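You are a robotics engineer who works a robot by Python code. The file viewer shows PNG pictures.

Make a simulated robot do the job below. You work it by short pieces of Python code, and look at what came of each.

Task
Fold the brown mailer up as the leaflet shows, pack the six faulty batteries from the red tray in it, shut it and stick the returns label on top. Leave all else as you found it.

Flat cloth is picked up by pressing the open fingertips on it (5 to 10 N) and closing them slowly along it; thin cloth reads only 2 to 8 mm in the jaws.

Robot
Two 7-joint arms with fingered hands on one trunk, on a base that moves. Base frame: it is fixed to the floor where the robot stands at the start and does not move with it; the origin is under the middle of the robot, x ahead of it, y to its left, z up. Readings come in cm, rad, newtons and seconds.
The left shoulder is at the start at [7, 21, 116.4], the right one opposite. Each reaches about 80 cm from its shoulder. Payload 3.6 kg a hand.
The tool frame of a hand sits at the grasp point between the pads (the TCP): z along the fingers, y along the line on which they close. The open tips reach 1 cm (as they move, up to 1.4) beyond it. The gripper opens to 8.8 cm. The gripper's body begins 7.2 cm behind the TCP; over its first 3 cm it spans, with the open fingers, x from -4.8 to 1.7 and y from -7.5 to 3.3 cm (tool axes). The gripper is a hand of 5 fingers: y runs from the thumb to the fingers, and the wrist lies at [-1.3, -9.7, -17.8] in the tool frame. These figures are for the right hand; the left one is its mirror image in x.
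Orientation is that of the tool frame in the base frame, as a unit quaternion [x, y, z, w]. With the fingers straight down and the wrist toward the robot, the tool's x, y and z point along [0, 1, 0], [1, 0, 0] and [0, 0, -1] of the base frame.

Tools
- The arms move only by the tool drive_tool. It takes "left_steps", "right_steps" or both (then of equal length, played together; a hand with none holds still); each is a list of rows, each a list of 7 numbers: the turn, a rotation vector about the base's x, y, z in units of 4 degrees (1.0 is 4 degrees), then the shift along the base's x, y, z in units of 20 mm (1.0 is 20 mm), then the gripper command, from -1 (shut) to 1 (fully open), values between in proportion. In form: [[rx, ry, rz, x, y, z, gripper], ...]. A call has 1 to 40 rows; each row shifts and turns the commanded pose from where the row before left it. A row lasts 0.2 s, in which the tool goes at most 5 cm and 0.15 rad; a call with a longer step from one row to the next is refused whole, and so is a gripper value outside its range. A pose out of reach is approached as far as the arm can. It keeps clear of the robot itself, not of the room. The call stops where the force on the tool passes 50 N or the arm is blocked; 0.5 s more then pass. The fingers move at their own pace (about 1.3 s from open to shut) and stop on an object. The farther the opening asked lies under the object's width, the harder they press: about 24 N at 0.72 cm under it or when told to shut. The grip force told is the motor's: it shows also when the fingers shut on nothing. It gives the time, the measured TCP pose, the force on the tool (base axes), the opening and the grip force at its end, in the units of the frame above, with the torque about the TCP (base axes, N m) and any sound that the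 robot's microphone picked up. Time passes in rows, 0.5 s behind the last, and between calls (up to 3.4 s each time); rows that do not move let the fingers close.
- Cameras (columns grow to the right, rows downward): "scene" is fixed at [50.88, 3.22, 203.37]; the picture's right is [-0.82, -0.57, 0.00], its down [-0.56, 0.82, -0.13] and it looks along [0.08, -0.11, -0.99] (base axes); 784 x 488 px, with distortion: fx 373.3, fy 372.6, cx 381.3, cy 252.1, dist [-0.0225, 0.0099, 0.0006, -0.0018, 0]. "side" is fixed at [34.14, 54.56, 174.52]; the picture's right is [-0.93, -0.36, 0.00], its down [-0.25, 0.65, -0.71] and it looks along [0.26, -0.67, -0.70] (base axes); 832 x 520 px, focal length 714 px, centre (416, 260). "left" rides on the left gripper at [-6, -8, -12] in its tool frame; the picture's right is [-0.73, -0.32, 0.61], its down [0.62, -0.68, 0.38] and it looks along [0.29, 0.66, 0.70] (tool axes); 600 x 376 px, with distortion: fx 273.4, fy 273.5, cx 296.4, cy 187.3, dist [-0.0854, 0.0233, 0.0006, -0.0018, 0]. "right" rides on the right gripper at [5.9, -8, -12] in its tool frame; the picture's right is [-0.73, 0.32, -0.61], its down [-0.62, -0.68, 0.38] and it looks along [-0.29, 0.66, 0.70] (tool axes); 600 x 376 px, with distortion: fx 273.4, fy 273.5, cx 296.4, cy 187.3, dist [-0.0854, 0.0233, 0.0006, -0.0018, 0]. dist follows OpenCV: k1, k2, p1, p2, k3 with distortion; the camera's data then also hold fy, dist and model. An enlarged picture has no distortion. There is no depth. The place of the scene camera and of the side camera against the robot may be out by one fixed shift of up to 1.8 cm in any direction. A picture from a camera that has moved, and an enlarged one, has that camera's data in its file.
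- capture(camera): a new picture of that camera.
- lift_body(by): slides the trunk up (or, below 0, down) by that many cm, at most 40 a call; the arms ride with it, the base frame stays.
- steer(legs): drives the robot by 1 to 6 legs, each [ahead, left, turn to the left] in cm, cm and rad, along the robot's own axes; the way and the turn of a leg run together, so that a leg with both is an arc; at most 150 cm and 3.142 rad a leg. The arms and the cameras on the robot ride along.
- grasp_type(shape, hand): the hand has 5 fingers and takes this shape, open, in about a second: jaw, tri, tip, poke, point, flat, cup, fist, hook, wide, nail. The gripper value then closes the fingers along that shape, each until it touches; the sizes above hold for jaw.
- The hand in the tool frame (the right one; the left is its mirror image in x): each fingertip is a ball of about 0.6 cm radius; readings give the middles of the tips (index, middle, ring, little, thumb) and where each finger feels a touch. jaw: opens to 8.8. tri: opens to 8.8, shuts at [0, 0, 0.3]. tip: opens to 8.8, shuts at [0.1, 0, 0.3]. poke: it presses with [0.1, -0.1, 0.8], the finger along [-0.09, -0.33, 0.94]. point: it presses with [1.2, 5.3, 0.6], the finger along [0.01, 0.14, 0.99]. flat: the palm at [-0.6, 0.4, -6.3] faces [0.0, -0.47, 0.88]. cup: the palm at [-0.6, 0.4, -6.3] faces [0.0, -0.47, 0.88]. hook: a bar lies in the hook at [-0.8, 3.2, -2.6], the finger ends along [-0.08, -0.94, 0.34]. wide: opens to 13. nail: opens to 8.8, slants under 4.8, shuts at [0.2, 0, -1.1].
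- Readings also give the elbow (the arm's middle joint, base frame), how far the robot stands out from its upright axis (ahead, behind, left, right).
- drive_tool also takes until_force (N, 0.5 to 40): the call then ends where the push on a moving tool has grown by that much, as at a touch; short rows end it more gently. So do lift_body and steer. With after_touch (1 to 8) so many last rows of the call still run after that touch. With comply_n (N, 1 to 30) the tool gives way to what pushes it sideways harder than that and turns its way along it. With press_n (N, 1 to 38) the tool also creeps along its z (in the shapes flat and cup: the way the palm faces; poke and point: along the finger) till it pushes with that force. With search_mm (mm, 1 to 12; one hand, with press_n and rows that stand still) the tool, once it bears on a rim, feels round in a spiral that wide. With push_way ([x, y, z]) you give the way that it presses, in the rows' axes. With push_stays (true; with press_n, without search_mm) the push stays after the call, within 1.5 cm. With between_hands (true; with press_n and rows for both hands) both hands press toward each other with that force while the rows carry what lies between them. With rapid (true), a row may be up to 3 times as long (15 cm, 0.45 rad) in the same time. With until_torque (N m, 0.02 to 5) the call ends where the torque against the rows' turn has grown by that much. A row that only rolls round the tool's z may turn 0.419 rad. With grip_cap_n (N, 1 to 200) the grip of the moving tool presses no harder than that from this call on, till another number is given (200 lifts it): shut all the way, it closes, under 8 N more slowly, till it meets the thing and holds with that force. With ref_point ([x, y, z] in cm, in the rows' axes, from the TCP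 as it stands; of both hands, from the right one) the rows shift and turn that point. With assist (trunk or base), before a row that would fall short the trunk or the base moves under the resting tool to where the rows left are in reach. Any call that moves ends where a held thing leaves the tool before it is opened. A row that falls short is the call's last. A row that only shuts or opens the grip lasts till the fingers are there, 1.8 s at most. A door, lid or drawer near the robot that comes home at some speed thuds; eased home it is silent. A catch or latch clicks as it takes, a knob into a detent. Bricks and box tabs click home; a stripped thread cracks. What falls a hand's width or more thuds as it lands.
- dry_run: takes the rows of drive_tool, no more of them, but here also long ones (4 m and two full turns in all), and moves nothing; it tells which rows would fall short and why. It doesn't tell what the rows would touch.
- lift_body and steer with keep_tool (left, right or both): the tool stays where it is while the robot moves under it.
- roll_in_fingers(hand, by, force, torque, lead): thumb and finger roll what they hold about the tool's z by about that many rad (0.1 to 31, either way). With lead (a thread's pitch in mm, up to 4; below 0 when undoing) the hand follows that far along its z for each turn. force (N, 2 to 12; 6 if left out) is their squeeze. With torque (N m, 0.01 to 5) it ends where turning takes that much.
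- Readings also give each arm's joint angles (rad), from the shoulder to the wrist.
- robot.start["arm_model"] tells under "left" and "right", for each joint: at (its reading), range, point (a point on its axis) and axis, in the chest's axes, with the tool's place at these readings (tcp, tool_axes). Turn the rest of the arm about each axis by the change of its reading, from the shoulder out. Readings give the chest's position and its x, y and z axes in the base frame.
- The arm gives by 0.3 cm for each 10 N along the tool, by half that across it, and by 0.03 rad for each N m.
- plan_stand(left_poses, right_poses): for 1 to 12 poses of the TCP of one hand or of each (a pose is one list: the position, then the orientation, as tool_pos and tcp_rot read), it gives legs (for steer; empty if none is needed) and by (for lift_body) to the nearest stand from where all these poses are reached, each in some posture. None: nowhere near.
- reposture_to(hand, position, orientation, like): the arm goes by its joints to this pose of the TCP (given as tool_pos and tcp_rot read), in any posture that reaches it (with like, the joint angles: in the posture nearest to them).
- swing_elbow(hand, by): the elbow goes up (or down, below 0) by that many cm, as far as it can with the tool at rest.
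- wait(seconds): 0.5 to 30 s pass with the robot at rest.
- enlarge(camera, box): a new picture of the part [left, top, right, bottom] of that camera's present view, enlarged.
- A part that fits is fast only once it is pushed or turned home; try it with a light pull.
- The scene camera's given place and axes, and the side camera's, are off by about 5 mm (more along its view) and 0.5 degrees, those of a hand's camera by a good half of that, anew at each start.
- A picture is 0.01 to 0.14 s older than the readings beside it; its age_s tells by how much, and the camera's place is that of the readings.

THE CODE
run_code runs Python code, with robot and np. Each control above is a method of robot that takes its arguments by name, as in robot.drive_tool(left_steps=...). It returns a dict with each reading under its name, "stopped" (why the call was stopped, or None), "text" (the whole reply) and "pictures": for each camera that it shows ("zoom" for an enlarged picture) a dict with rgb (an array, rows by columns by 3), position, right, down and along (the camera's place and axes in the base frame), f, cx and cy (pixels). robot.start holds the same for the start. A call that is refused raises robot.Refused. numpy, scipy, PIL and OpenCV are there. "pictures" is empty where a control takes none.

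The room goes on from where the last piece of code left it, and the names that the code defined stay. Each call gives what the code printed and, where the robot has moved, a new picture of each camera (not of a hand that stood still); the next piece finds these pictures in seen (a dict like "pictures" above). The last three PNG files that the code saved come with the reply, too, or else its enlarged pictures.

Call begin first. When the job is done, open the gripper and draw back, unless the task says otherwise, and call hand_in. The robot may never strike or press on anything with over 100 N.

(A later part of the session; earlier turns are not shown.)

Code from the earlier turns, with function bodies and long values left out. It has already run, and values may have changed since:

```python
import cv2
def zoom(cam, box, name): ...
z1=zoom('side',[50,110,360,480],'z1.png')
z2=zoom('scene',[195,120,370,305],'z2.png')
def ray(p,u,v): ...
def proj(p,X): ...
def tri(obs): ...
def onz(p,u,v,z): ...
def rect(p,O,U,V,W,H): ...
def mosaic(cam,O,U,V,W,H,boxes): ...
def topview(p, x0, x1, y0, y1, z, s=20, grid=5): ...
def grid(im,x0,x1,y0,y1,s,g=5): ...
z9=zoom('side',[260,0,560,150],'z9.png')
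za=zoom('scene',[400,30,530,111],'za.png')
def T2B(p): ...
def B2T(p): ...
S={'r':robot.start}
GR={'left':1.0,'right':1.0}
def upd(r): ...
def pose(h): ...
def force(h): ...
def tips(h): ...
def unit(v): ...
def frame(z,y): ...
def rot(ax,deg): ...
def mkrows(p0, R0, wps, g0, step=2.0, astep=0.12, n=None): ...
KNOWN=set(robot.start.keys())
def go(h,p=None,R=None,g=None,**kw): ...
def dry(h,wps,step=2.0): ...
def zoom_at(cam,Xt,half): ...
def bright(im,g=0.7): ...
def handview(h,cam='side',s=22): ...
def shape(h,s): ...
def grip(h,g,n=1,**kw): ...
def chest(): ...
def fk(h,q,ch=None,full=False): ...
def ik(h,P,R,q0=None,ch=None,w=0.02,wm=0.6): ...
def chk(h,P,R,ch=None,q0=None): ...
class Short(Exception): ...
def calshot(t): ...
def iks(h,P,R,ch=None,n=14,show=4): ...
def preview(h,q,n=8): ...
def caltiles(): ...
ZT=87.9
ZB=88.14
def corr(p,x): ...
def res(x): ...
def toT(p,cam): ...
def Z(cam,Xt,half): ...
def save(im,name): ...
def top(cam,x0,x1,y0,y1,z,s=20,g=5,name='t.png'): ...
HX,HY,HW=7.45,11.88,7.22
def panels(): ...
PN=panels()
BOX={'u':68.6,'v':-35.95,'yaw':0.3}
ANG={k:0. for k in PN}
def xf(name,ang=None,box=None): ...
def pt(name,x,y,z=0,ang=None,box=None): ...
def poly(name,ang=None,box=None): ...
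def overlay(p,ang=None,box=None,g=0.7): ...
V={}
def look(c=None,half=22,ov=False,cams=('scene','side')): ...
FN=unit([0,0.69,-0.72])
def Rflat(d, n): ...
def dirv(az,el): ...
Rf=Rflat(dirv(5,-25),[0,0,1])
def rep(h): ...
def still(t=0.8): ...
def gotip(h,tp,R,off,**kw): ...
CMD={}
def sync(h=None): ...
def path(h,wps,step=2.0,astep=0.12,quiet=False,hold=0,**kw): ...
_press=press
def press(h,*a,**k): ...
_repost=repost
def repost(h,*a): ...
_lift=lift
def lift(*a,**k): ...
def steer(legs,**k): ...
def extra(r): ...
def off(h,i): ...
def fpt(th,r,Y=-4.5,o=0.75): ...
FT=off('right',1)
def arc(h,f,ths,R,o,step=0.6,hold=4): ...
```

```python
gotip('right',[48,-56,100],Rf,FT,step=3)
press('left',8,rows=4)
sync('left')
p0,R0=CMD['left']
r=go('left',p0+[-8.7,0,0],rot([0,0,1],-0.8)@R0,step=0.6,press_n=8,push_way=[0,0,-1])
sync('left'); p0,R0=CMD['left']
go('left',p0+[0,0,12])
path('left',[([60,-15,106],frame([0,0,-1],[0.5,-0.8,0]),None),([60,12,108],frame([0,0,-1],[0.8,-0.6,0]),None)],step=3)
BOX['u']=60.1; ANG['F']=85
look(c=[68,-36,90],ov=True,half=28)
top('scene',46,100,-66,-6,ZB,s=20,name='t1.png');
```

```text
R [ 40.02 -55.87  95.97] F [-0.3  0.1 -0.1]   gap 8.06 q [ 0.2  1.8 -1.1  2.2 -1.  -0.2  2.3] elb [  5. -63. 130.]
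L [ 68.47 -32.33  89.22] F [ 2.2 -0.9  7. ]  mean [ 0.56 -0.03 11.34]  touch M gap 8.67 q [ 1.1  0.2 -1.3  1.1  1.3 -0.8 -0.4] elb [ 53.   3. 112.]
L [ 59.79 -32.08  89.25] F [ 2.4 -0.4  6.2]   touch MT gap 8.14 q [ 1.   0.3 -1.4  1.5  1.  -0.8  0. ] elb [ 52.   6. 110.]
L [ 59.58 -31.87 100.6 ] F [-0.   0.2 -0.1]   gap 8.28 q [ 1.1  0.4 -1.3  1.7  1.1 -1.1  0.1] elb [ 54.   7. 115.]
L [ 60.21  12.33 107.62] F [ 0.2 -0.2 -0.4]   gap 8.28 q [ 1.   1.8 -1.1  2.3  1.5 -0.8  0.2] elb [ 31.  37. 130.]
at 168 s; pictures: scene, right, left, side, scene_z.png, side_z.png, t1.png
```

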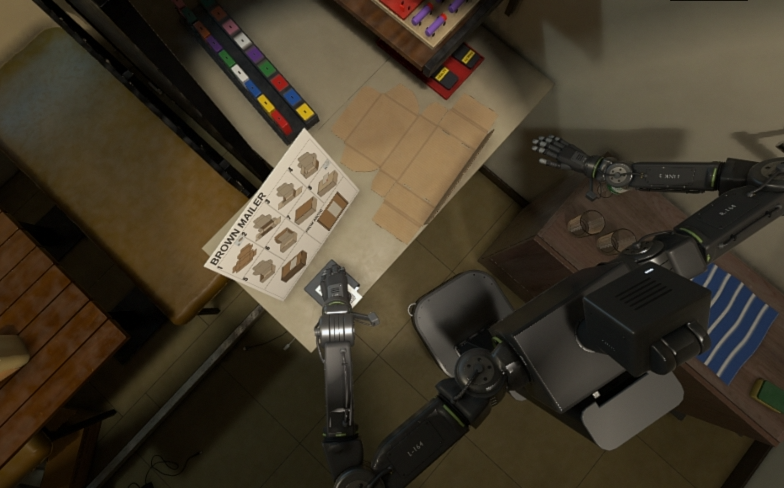

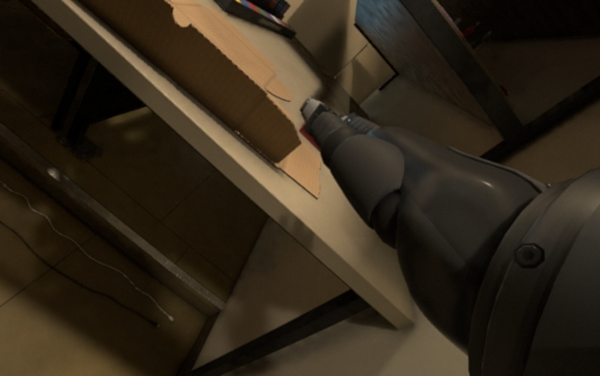

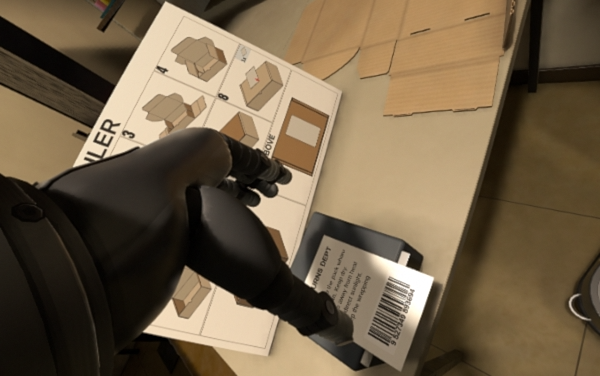

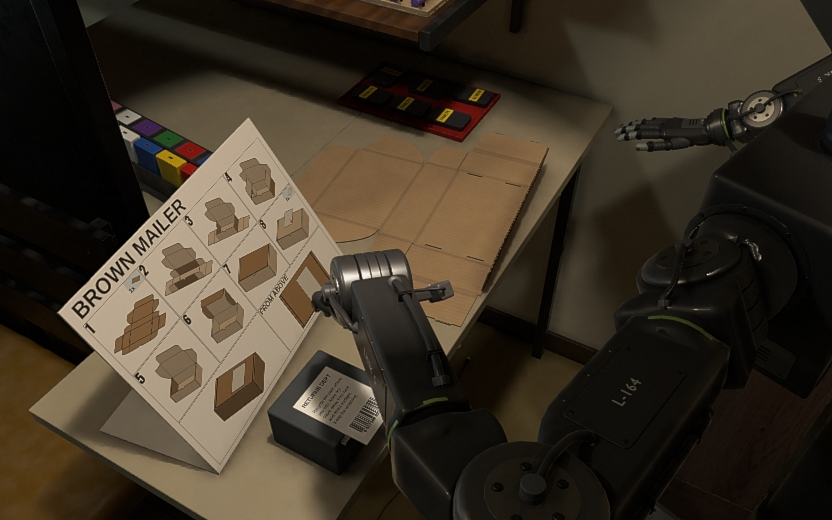

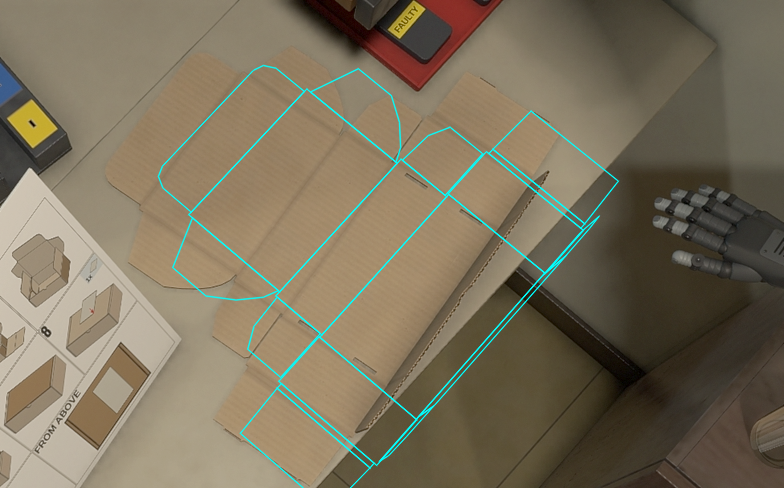

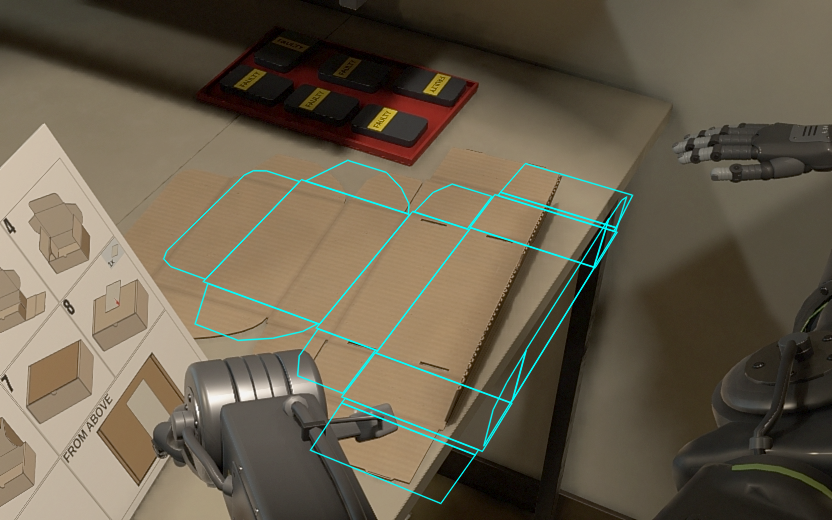

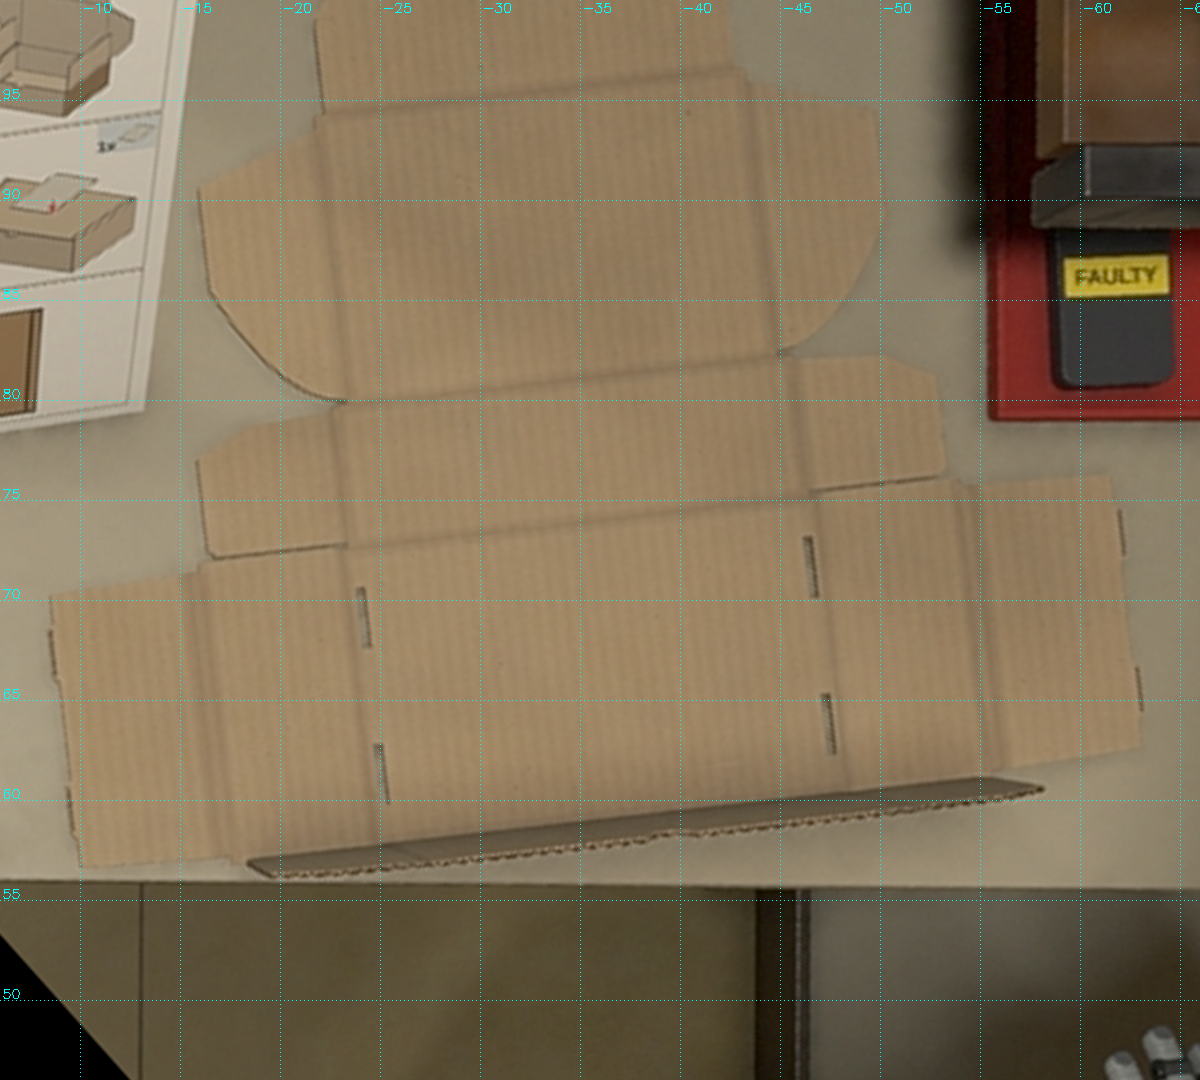

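```python
BOX.update(u=66.45,v=-35.8,yaw=6.4); ANG['F']=82
shape('right','jaw'); grip('right',0.0)
Rb=rot([0,0,1],BOX['yaw'])
Rg=Rb@frame([0.14,0,-1],[1,0,0])
Pg=pt('F',-HX-4.6,-3)
print(Pg)
chk('right',Pg,Rg); chk('right',Pg+[-7,0,0],Rg)
path('right',[([54,-46,103],frame([0.4,0,-1],[1,0,0]),None),(Pg-Rg[:,2]*7,Rg,None)],step=3)
go('right',Pg,Rg,step=1.5)
look(c=[62,-36,92],ov=True,half=16)
```

```text
[ 58.74462929 -39.6831093   92.59523312]
right err 0.00 minmarg 0.55 j6 q [ 0.88  0.88 -1.3   1.93  0.52 -0.86  0.85] elb [ 24. -59. 113.] wr [ 47. -42. 109.]
right err 0.00 minmarg 0.34 j4 q [ 0.86  1.06 -1.4   2.18  0.37 -0.87  1.02] elb [ 19. -62. 115.] wr [ 40. -42. 109.]
R [ 57.72 -39.78  99.67] F [1.2 0.3 0. ]   gap 4.34 q [ 0.6  0.8 -0.7  2.1  0.6 -1.2  0.5] elb [ 22. -57. 109.]
R [ 58.52 -39.69  92.74] F [0. 0. 1.]   gap 4.34 q [ 0.5  0.7 -0.8  1.9  0.5 -1.   0.5] elb [ 20. -56. 106.]
at 176 s; pictures: scene, right, side, scene_z.png, side_z.png
```

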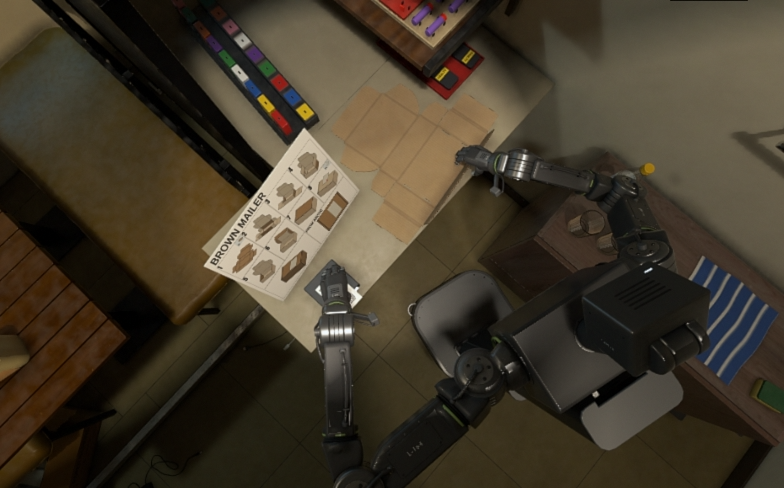

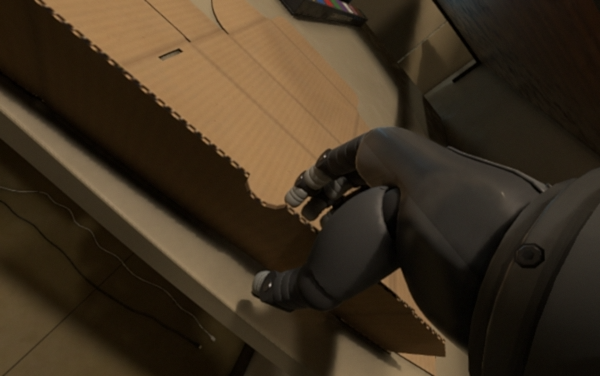

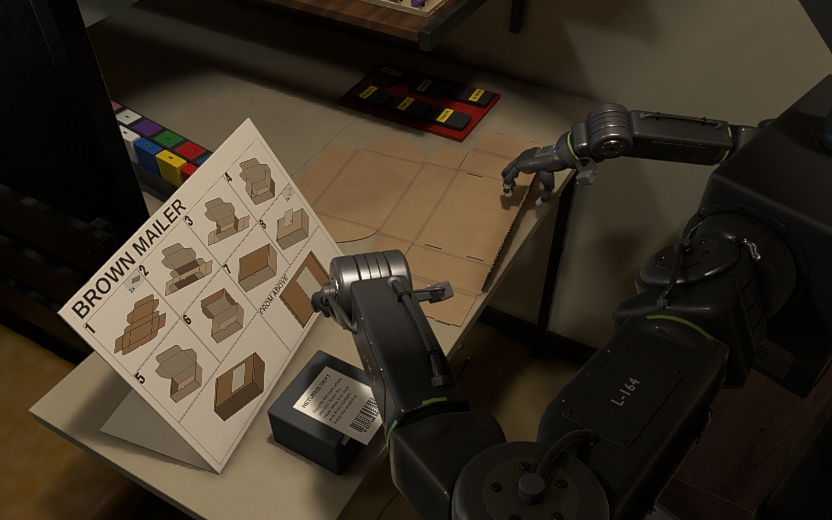

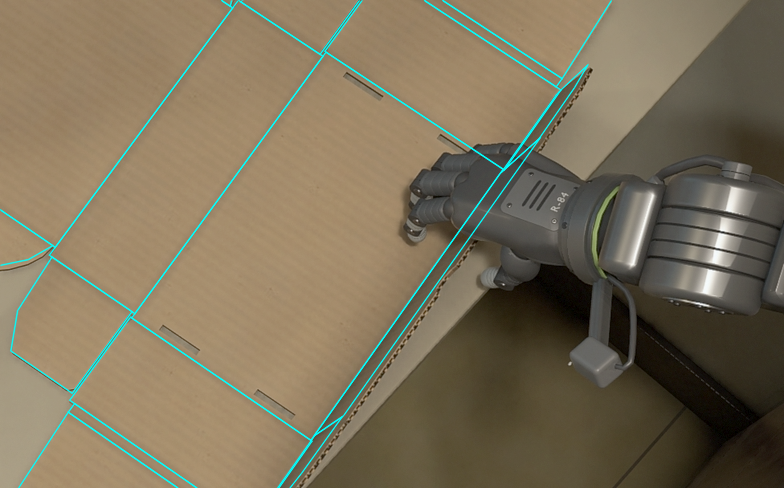

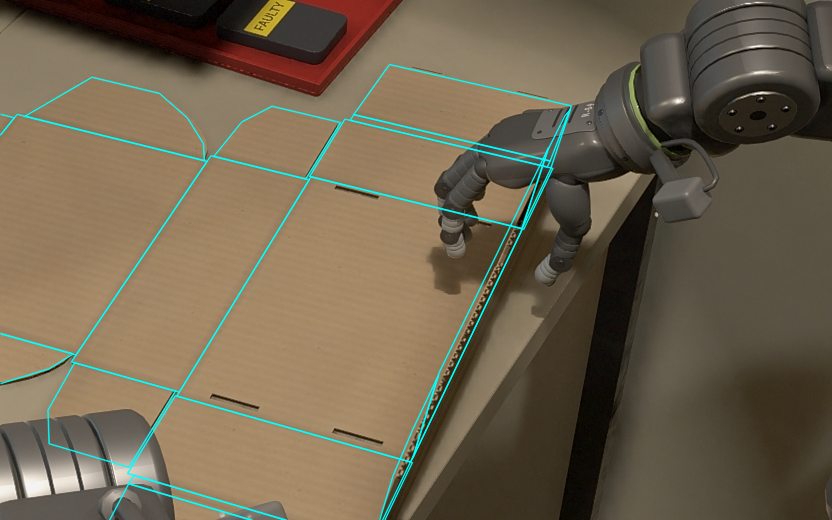

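```python
ANG['F']=78
Pg=pt('F',-HX-4.6,-3); Rg=Rb@frame([0.2,0,-1],[1,0,0])
go('right',Pg,Rg)
grip('right',-1,grip_cap_n=12); rep('right'); print(S['r']['right_grip_force'])
def movebox(h,u,v,yaw,step=0.7):
    p0,R0=CMD[h]; c0=np.array([BOX['u'],BOX['v'],0]); c1=np.array([u,v,0]); wps=[]
    for s in np.linspace(0,1,5)[1:]:
        Rz=rot([0,0,1],(yaw-BOX['yaw'])*s); wps.append((c0+(c1-c0)*s+Rz@(p0-c0),Rz@R0,None))
    path(h,wps,step=step,hold=2); BOX.update(u=u,v=v,yaw=yaw)
movebox('right',60.1,-36.0,0)
look(c=[68,-36,90],ov=True,half=28)
```

```text
R [ 58.26 -39.69  92.61] F [ 0.3 -0.6 -0.5]   gap 4.34 q [ 0.4  0.8 -0.8  2.   0.5 -1.   0.5] elb [ 19. -56. 106.]
R [ 58.29 -39.64  92.57] F [ 0.1 -0.2  1.6]  mean [0.02 0.02 0.09]  touch IMRLT gap 0.0 q [ 0.4  0.8 -0.8  2.   0.5 -1.   0.5] elb [ 19. -56. 106.]
11.9
R [ 51.47 -38.88  92.65] F [0.5 0.3 0.4]  mean [0.12 0.12 0.13]  touch IMRLT gap 0.0 q [ 0.2  0.9 -0.7  2.2  0.3 -1.1  0.8] elb [ 14. -57. 106.]
at 182 s; pictures: scene, right, side, scene_z.png, side_z.png
```

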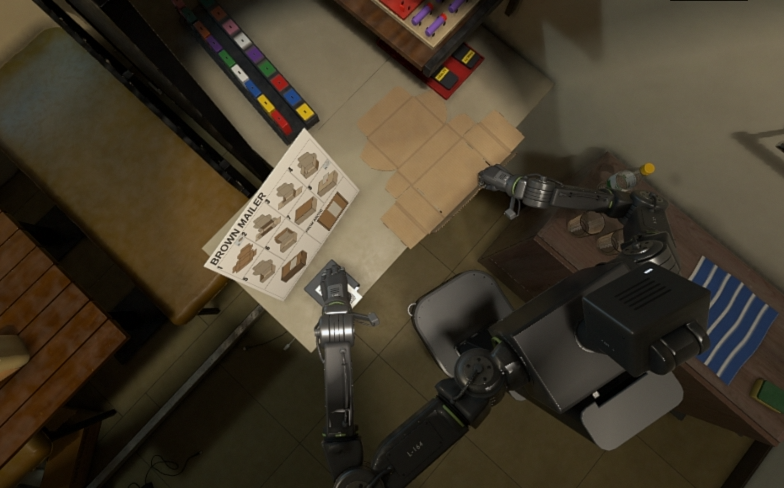

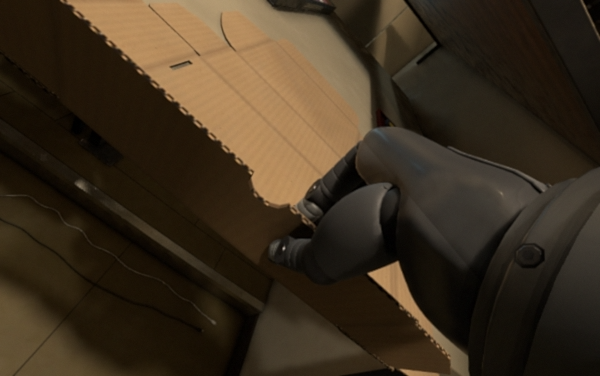

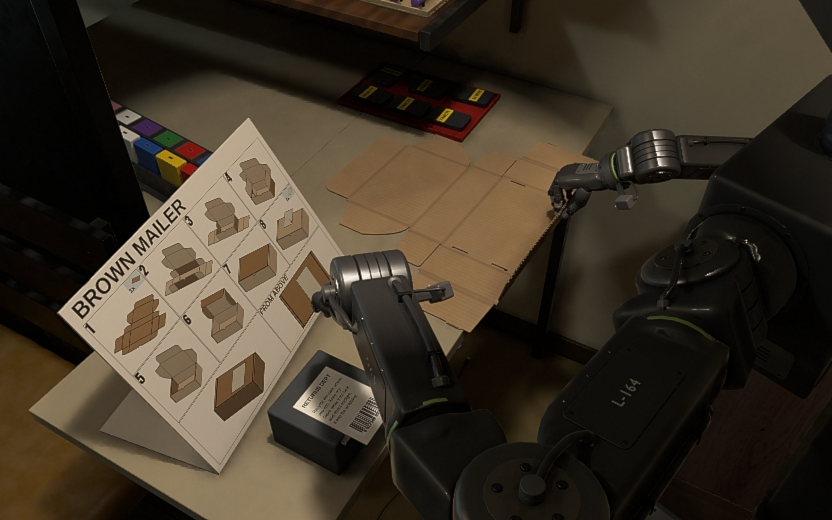

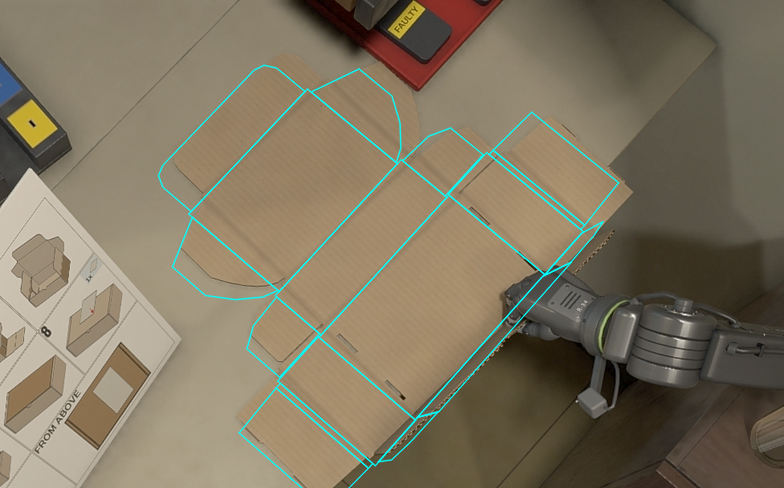

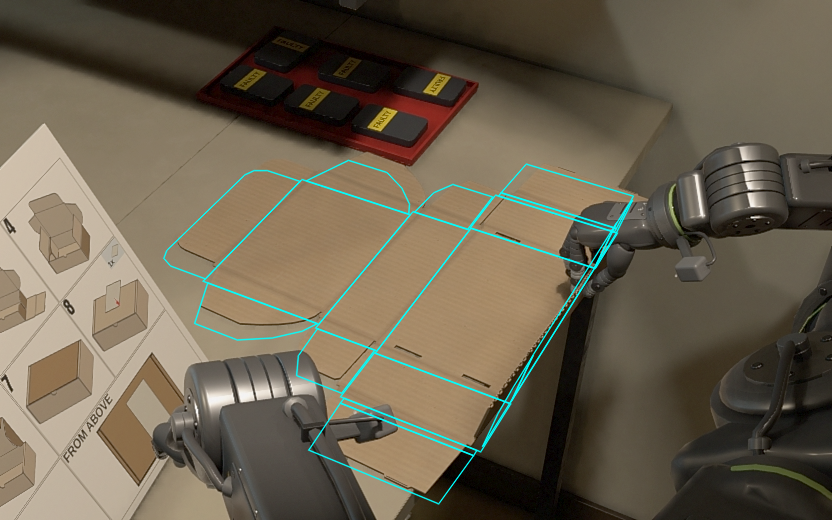

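```python
top('scene',46,100,-68,-8,ZB,s=20,name='t1.png');
save(bright(Z('side',[62,-30,90],14)['rgb']),'t2.png')
```

```text
at 182 s; pictures: t1.png, t2.png
```

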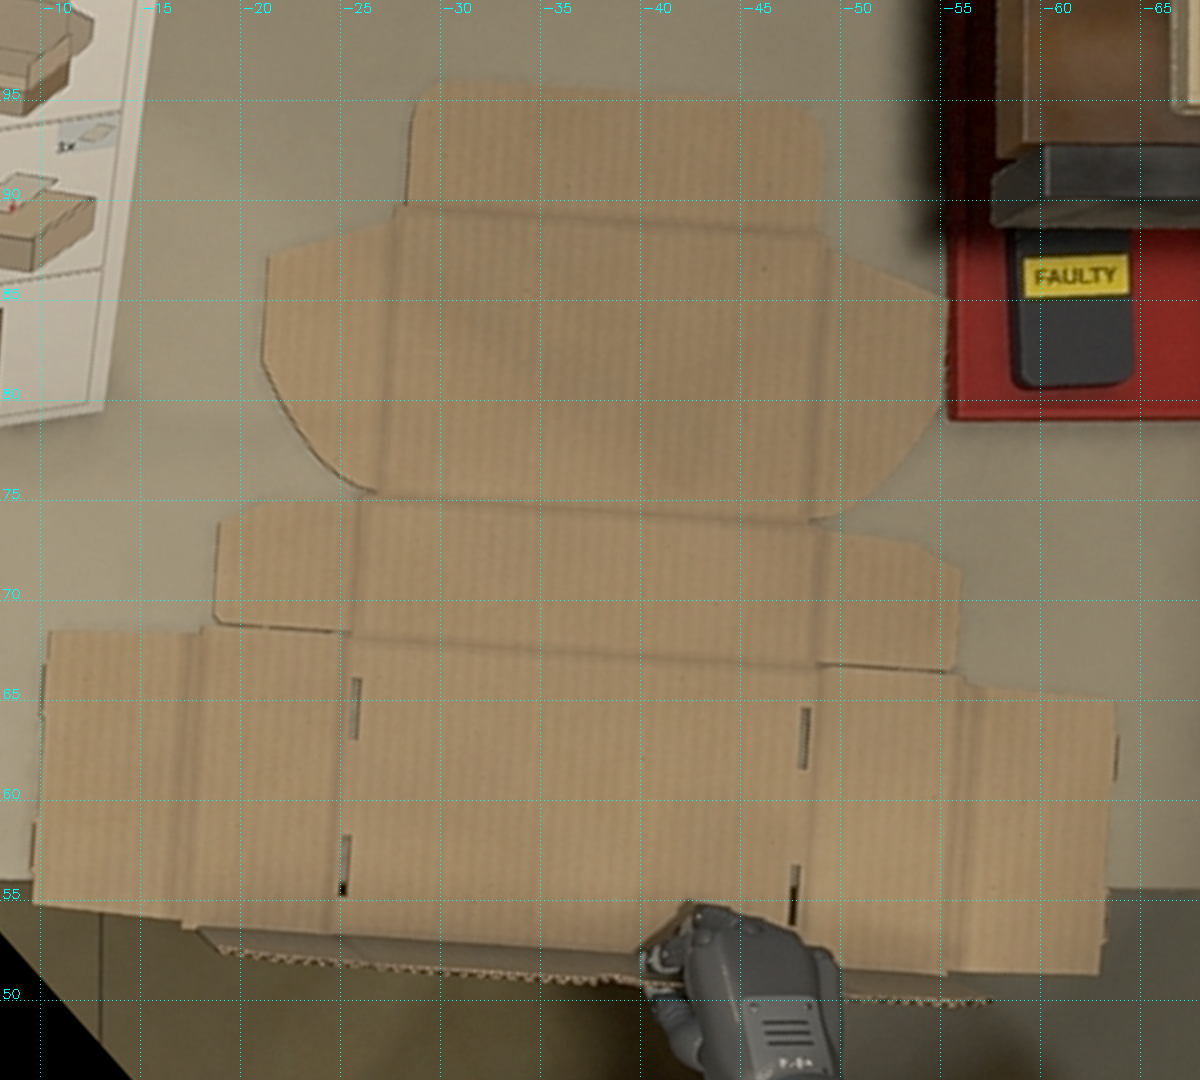

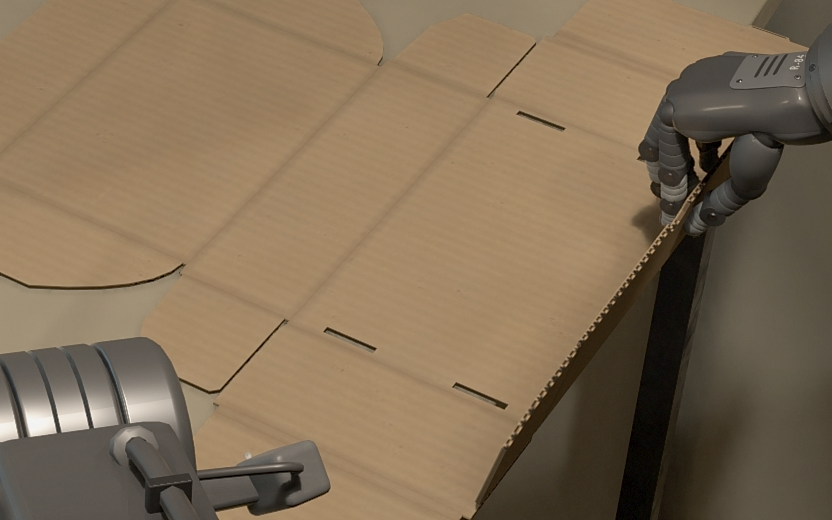

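```python
BOX.update(u=59.9,v=-36.75,yaw=-3.7)
movebox('right',60.1,-35.5,0)
LEAF=[tri([(toT(z1,'side'),*a),(toT(z2,'scene'),*b)])[0] for a,b in [((81,285),(185,385)),((350,11),(449,22)),((492,217),(595,187)),((308,511),(397,478))]]
print(np.round(LEAF,1))
SHELF=tri([(toT(za,'scene'),175,290),(toT(z9,'side'),471,142)])[0]; print(SHELF)
TIPS={'jaw':[[0.55,4.97,0.19],[-0.86,4.97,0.3],[-2.33,4.96,0.09],[-3.57,4.79,-1.54],[0,-5,0.05]],
'jaw0':[[0.5,0.6,0.35],[-0.9,0.6,0.3],[-2.3,0.6,0],[-3.6,0.7,-1],[0,-0.7,0.3]],
'flat':[[0.92,7.85,-1.8],[-0.9,8.4,-1.1],[-2.68,7.43,-1.32],[-4.6,5.66,-2.3],[3.7,4.6,-3.87]],
'point':[[1.26,5.63,-0.21],[-0.88,-0.77,-4.43],[-2.06,-0.76,-4.87],[-3.07,-0.89,-5.22],[1.46,2.78,-2.29]],
'poke':[[0.16,0.38,0.4],[-0.8,-0.2,-3.6],[-2.09,-0.56,-4.2],[-3.33,-0.75,-4.5],[1,0,-3.2]],
'tip0':[[0.14,0.5,0.34],[-0.83,-0.32,-3.95],[-2.13,-0.61,-4.77],[-3.07,-0.52,-5.28],[-0.08,-0.65,0.33]]}
def jawt(g):
    s=(g+1)/2; return (np.array(TIPS['jaw'])*s+np.array(TIPS['jaw0'])*(1-s))
MCP=np.array([[0.8,2.6,-7.0],[-0.85,2.6,-6.7],[-2.3,2.2,-6.9],[-3.6,1.4,-7.5]])
def spheres(h,tp):
    tp=np.array(TIPS[tp] if isinstance(tp,str) else tp,float)
    L=[('wrist',[-1.3,-9.7,-17.8],4.6),('wrist',[-1.3,-6.8,-15],3.6),('flange',[-1.3,-4.6,-12],3.0),('cam',[5.9,-8.3,-12.5],1.9),('cam',[3,-8.5,-14],1.3)]
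    for x in (0.3,-1.4,-3.0):
        for s in (0,0.33,0.66,1): L.append(('palm',[x,-3.4+4.9*s,-9.6+2.5*s],1.7-0.4*s))
    for i in range(4):
        a=MCP[i]; b=tp[i]; d=np.linalg.norm(b-a); l1,l2=((4.1,3.7) if i<3 else (3.8,3.4))
        if d<6: l2=3.2
        e=(b-a)/d; n=unit(np.cross(e,[1,0,0]))
        c=min(d,(l1*l1-l2*l2+d*d)/(2*d)); k=a+e*(c if d<l1+l2 else d*0.53)+n*np.sqrt(max(0,l1*l1-c*c))*(d<l1+l2)
        for s in (0,0.33,0.66,1): L.append(('IMRL'[i],a+(k-a)*s,0.78))
        for s in (0.33,0.66,1): L.append(('IMRL'[i]+('t' if s==1 else ''),k+(b-k)*s,0.62))
    a=np.array([0.6,-2.2,-7.8]); b=tp[4]; d=np.linalg.norm(b-a); e=(b-a)/d; n=-unit(np.cross(e,[1,0,0]))
    k=(a+b)/2+n*np.sqrt(max(0,4.25**2-(d/2)**2))*0.8
    for s in (0,0.33,0.66,1): L.append(('T',a+(k-a)*s,1.2-0.2*s))
    for s in (0.33,0.66,1): L.append(('T'+('t' if s==1 else ''),k+(b-k)*s,0.7))
    Pn=np.array([np.array(l[1],float) for l in L]); 
    if h=='left': Pn[:,0]*=-1
    return [l[0] for l in L],Pn,np.array([l[2] for l in L])
def dpoly(P,Q):
    # distance from points P to planar polygon Q
    n=unit(np.cross(Q[1]-Q[0],Q[-1]-Q[0])); e1=unit(Q[1]-Q[0]); e2=np.cross(n,e1)
    q=np.stack([(Q-Q[0])@e1,(Q-Q[0])@e2],1).astype(np.float32); out=[]
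    for p in P:
        d=p-Q[0]; t=cv2.pointPolygonTest(q,(float(d@e1),float(d@e2)),True)
        out.append(np.hypot(d@n,min(t,0)))
    return np.array(out)
def dbox(P,lo,hi): return np.linalg.norm(np.maximum(0,np.maximum(np.array(lo)-P,P-np.array(hi))),axis=1)
def clear(h,P,R,tp,ang=None,box=None,lim=1.5,pr=True,other=None):
    nm,Q,r=spheres(h,tp); Q=np.asarray(P)+Q@R.T; out={}
    def add(k,d):
        i=np.argmin(d-r); out[k]=(round(float((d-r)[i]),1),nm[i])
    add('table',dbox(Q,[55.8,-85,84],[150,35,ZT])); add('leaf',dpoly(Q,np.array(LEAF)))
    add('shelf',dbox(Q,[SHELF[0],-90,SHELF[2]],[200,SHELF[1],125])); add('disp',dbox(Q,[56,8,80],[71,22,95]))
    add('wall',Q[:,1]+86)
    for n in PN: add(n,dpoly(Q,poly(n,ang,box))-0.12)
    if other is not None:
        n2,Q2,r2=spheres('left' if h=='right' else 'right',other[2]); Q2=np.asarray(other[0])+Q2@other[1].T
        D=np.linalg.norm(Q[:,None]-Q2[None],axis=2)-r2[None]; add('other',D.min(1))
    o={k:v for k,v in out.items() if v[0]<lim or (k in('leaf','shelf','other','wall') and v[0]<4)}
    if pr: print('   ',' '.join('%s:%s/%s'%(k,*v) for k,v in o.items()))
    return out
def drawhand(im,p,h,P,R,tp):
    nm,Q,r=spheres(h,tp); Q=np.asarray(P)+Q@R.T
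    for c,rr in zip(Q,r):
        q=proj(p,c); cv2.circle(im,(int(q[0]),int(q[1])),int(p['f']*rr/((c-p['position'])@p['along'])),(255,255,0),1)
    return im
look(c=[56,-38,96],ov=True,half=18)
for cam in V: save(drawhand(overlay(V[cam]),V[cam],'right',*pose('right'),S['r']['right_fingertips']),cam+'_z.png')
```

```text
R [ 51.9  -38.36  92.51] F [-0.3 -0.8  1.2]  mean [-0.26 -0.49  1.46]  touch IMRT gap 0.0 q [ 0.3  0.9 -0.7  2.2  0.3 -1.   0.7] elb [ 14. -56. 106.]
[[ 88.   30.9 114.8]
 [ 94.1 -10.7 114.8]
 [ 79.2 -12.9  88.8]
 [ 73.   28.5  88.6]]
[ 79.78864328 -42.36595891 114.67592877]
at 183 s; pictures: scene, right, side, scene_z.png, side_z.png
```

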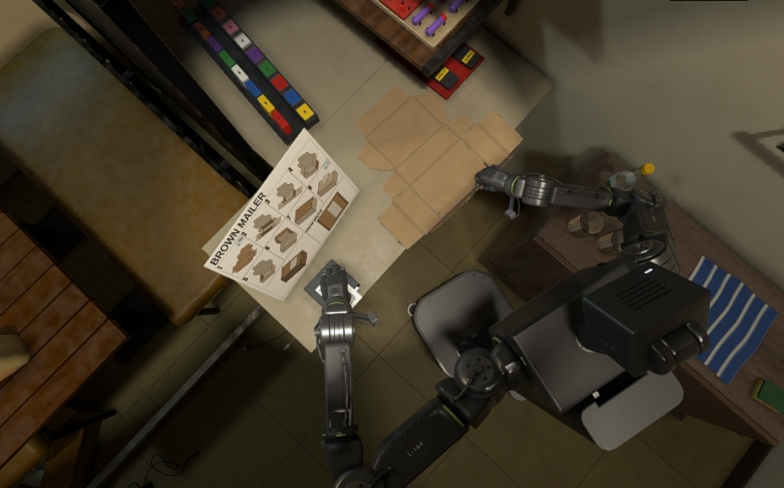

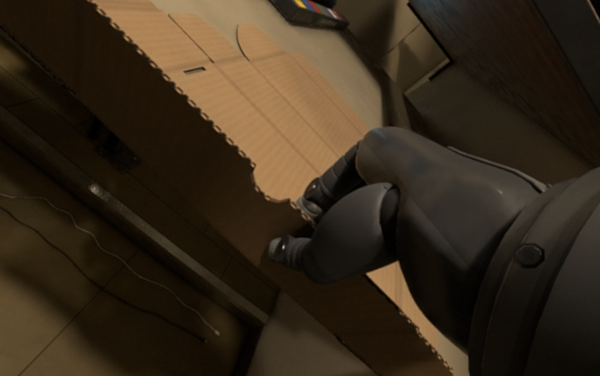

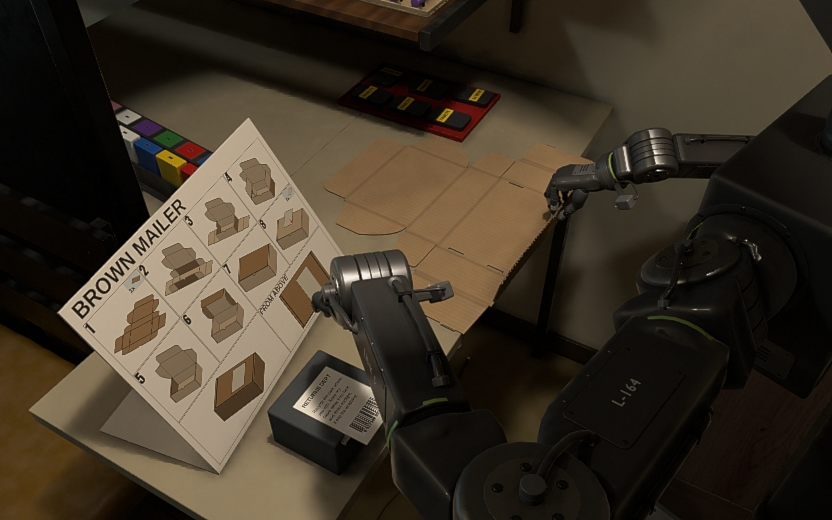

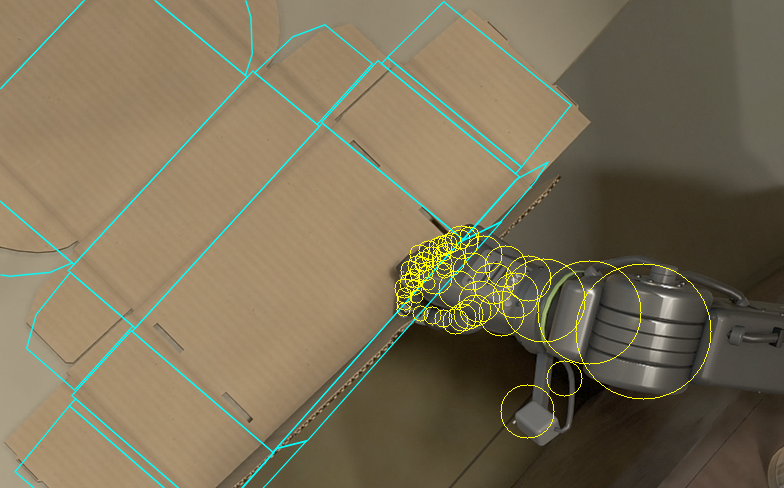

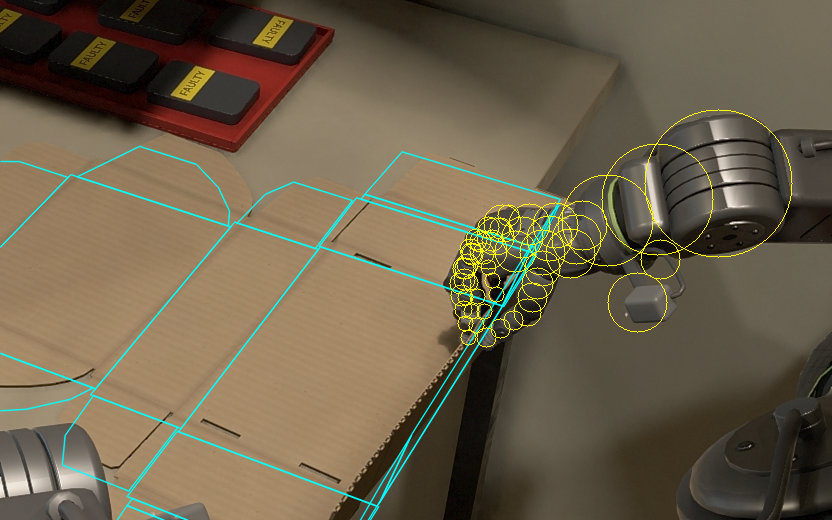

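```python
from scipy.ndimage import map_coordinates, gaussian_filter
from scipy.optimize import minimize
def fitbox(cam='scene',rng_=2.5,ry=6):
    p=Z(cam,[BOX['u'],BOX['v'],ZB],17); im=p['rgb'].astype(float)
    ratio=(im[...,0]+4)/(im[...,2]+4); lum=im.mean(2)
    c=np.round(proj(p,np.array([pt('base',x,y) for x in (-5,0,5) for y in (-9,-5,0,5,9)]))).astype(int)
    r0=np.percentile(ratio[c[:,1],c[:,0]],70); l0=np.percentile(lum[c[:,1],c[:,0]],60)
    m=np.clip(np.maximum((r0-ratio-0.08)/0.25,(l0*0.7-lum)/(l0*0.3)),0,1); m=gaussian_filter(m,1.2)
    ins=np.array([[[sx*3.92+a,sy*11.25] for a in np.linspace(-1.4,1.4,9)] for sx in (-1,1) for sy in (-1,1)])
    outs=np.array([[[sx*3.92+a,sy*11.25+b] for a,b in [(-1,.55),(0,.55),(1,.55),(-1,-.55),(0,-.55),(1,-.55),(-1.75,0),(1.75,0),(-1.75,0),(1.75,0)]] for sx in (-1,1) for sy in (-1,1)])
    def sc(x,det=False):
        a=np.radians(x[2]); Rm=np.array([[np.cos(a),-np.sin(a)],[np.sin(a),np.cos(a)]]); v=[]
        for Q in (ins,outs):
            W=Q@Rm.T+x[:2]; q=proj(p,np.concatenate([W,np.full(W.shape[:2]+(1,),ZB-0.08)],2))
            v.append(map_coordinates(m,[q[...,1],q[...,0]],order=1).mean(1))
        d=np.maximum(v[0]-v[1],0)
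        return d if det else -d.sum()
    x0=np.array([BOX['u'],BOX['v'],BOX['yaw']])
    best=min(((sc(x0+[a,b,c_]),a,b,c_) for a in np.arange(-rng_,rng_+.01,0.5) for b in np.arange(-rng_,rng_+.01,0.25) for c_ in np.arange(-ry,ry+.1,1.5)))
    x=x0+best[1:]
    s=minimize(sc,x,method='Nelder-Mead',options=dict(initial_simplex=[x,x+[.3,0,0],x+[0,.15,0],x+[0,0,.8]],xatol=0.01))
    print('box',s.x.round(2),'slots',sc(s.x,True).round(2))
    if (sc(s.x,True)>0.15).sum()>=2: BOX.update(u=s.x[0],v=s.x[1],yaw=s.x[2])
fitbox()
p0,R0=CMD['right']; go('right',p0+[0.1,0.3,0],rot([0,0,1],6)@R0,astep=0.03,hold=2)
fitbox(); fitbox('side')
```

```text
box [ 60.15 -36.05  -4.47] slots [0.72 0.89 0.87 0.88]
R [ 51.92 -37.95  92.57] F [ 0.2 -0.2 -0.1]  mean [0.16 0.05 0.07]  touch IMRT gap 0.0 q [ 0.3  0.9 -0.8  2.2  0.4 -0.9  0.6] elb [ 15. -57. 107.]
box [ 60.13 -35.53  -2.99] slots [0.71 0.9  0.89 0.9 ]
box [ 60.32 -35.67  -3.  ] slots [0.12 0.89 0.79 0.88]
at 185 s; pictures: scene, right, side, 188_zoom.png, 190_zoom.png, 191_zoom.png
```

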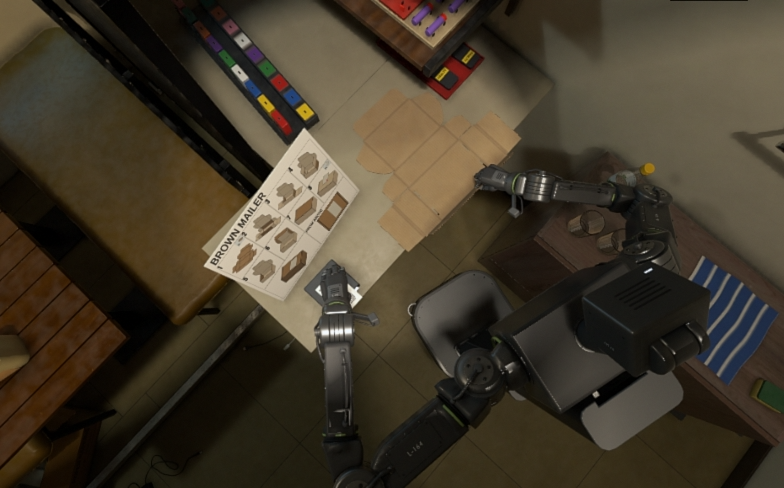

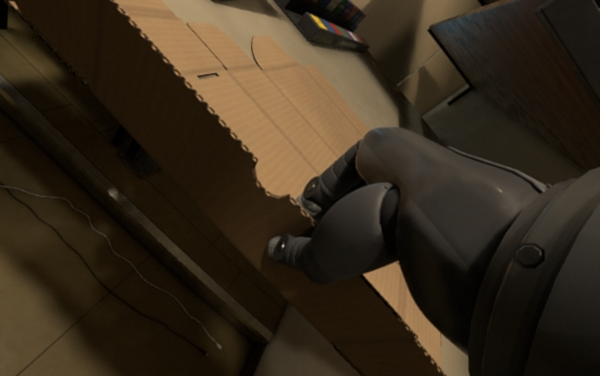

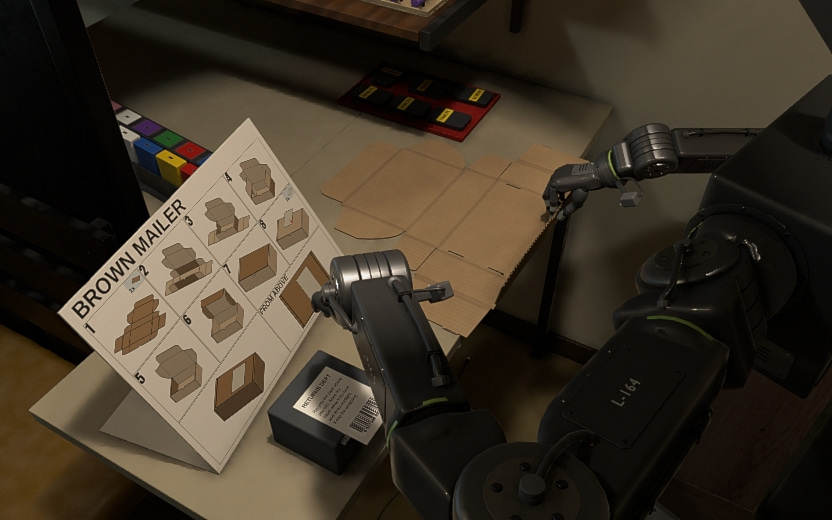

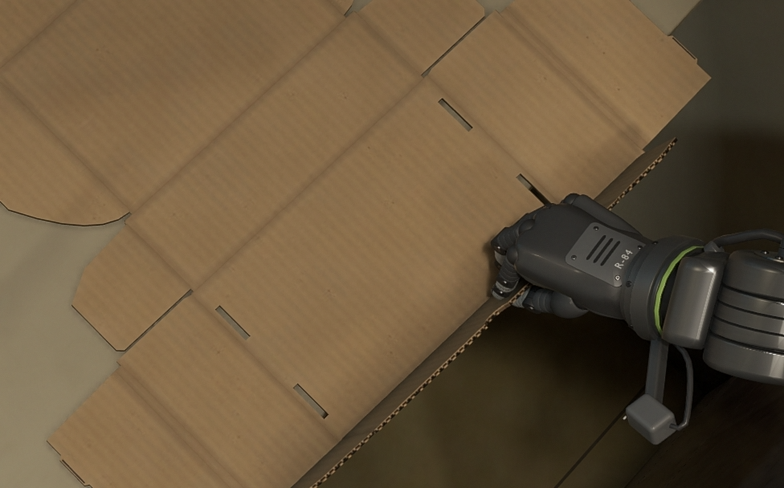

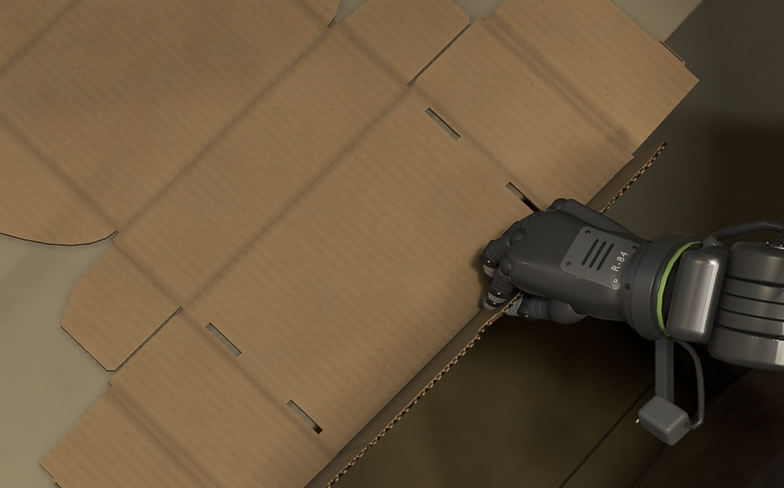

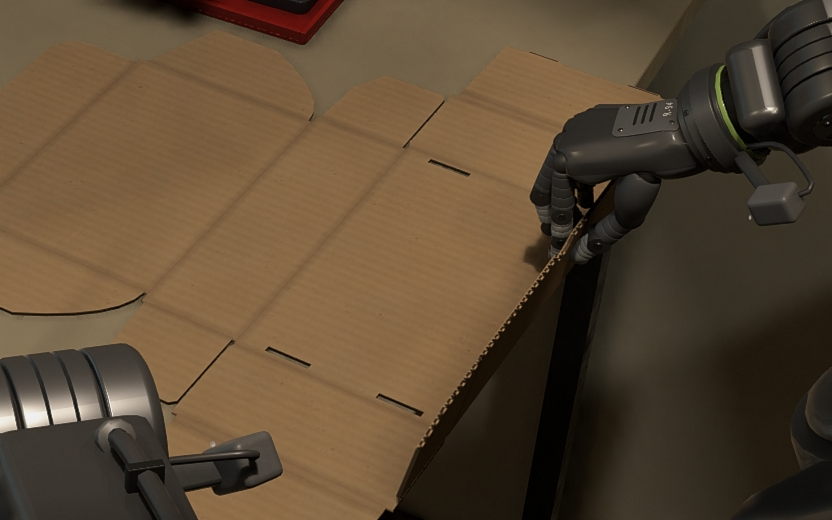

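```python
def nopic(): save(np.zeros((8,8,3),np.uint8),'n.png')
p0,R0=CMD['right']; go('right',p0+[-0.1,0.0,0],rot([0,0,1],4)@R0,astep=0.03,hold=2)
fitbox()
UE=55.85
def tilted(deg):
    b=dict(BOX); d=BOX['u']-UE; a=np.radians(deg)
    b.update(u=UE+d*np.cos(a),z=ZB-0.1+d*np.sin(a),pitch=-deg); return b
FTL=np.array([0.9,8.4,-1.1])
def Rhand(az,el,roll):
    # roll 0: back of the hand up; positive roll: about the finger direction (right-hand rule)
    d=dirv(az,el); n=unit(np.array([0,0,1.])-d*d[2]); return Rflat(d,rot(d,roll)@n)
b=tilted(16); a=dict(ANG); a['B']=-4
for roll in (180,160,-160,-140):
    R=Rhand(-90,-13,roll); print(roll,'palm',(-R@FN).round(2))
    for Y in (20,14,8.5):
        tp=np.array([BOX['u']+12.6,BOX['v']+Y,ZT+1.2]); clear('left',tp-R@FTL,R,'flat',a,b)
R=Rhand(-90,-13,-160); tp=np.array([BOX['u']+12.6,BOX['v']+8.5,ZT+1.2])
iks('left',tp-R@FTL,R)
nopic()
```

```text
R [ 51.9  -37.89  92.61] F [-0.2 -0.   0.9]  mean [-0.05 -0.03  0.05]  touch IMT gap 0.0 q [ 0.3  0.9 -0.8  2.2  0.5 -0.9  0.5] elb [ 15. -58. 108.]
box [ 59.83 -34.97   0.69] slots [0.72 0.91 0.89 0.9 ]
180 palm [-0.   -0.22  0.97]
    table:0.0/I leaf:0.0/cam disp:-3.6/wrist
    table:0.0/I leaf:0.8/cam disp:0.6/wrist Bel:0.1/Lt Sl:1.3/Lt
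    table:0.0/I leaf:1.4/cam base:1.3/Lt B:0.1/Lt Bel:-1.3/palm Dl:0.4/T
160 palm [ 0.34 -0.21  0.92]
    table:-0.5/I leaf:-1.9/cam disp:-3.4/wrist
    table:-0.5/I leaf:-1.2/cam disp:0.7/wrist Bel:-0.6/Lt
    table:-0.5/I leaf:-0.5/cam B:-0.6/Lt Bel:-1.2/palm Dl:1.1/T
-160 palm [-0.34 -0.21  0.92]
    table:0.2/L leaf:2.0/wrist disp:-3.7/wrist
    table:0.2/L leaf:2.7/wrist disp:0.5/wrist Bel:1.3/M
    table:0.2/L leaf:3.4/wrist B:1.4/Lt L:1.0/Tt Bel:-1.3/palm Dl:-0.5/T
-140 palm [-0.64 -0.17  0.75]
    table:-0.7/L leaf:1.9/wrist disp:-3.8/wrist
    table:-0.7/L leaf:2.7/wrist disp:0.5/wrist Bel:1.2/M
    table:-0.7/L leaf:3.4/wrist B:1.2/Tt L:0.5/Tt Bel:-1.2/palm Dl:-0.4/Tt
left c 0.0106 marg 0.42 [ 0.77  0.45 -1.04  0.88 -0.48  1.   -2.29] elb [ 49.  11. 107.] wr [72. -3. 95.]
left c 0.0184 marg 0.34 [ 0.67  0.38 -0.74  0.88  2.35 -1.07  0.97] elb [ 47.  10. 105.] wr [72. -3. 95.]
left c 0.0286 marg 0.34 [ 1.19  0.46 -2.09  0.88 -2.52 -1.03  0.38] elb [ 54.  10. 114.] wr [72. -3. 95.]
at 186 s; pictures: scene, right, side, n.png
```

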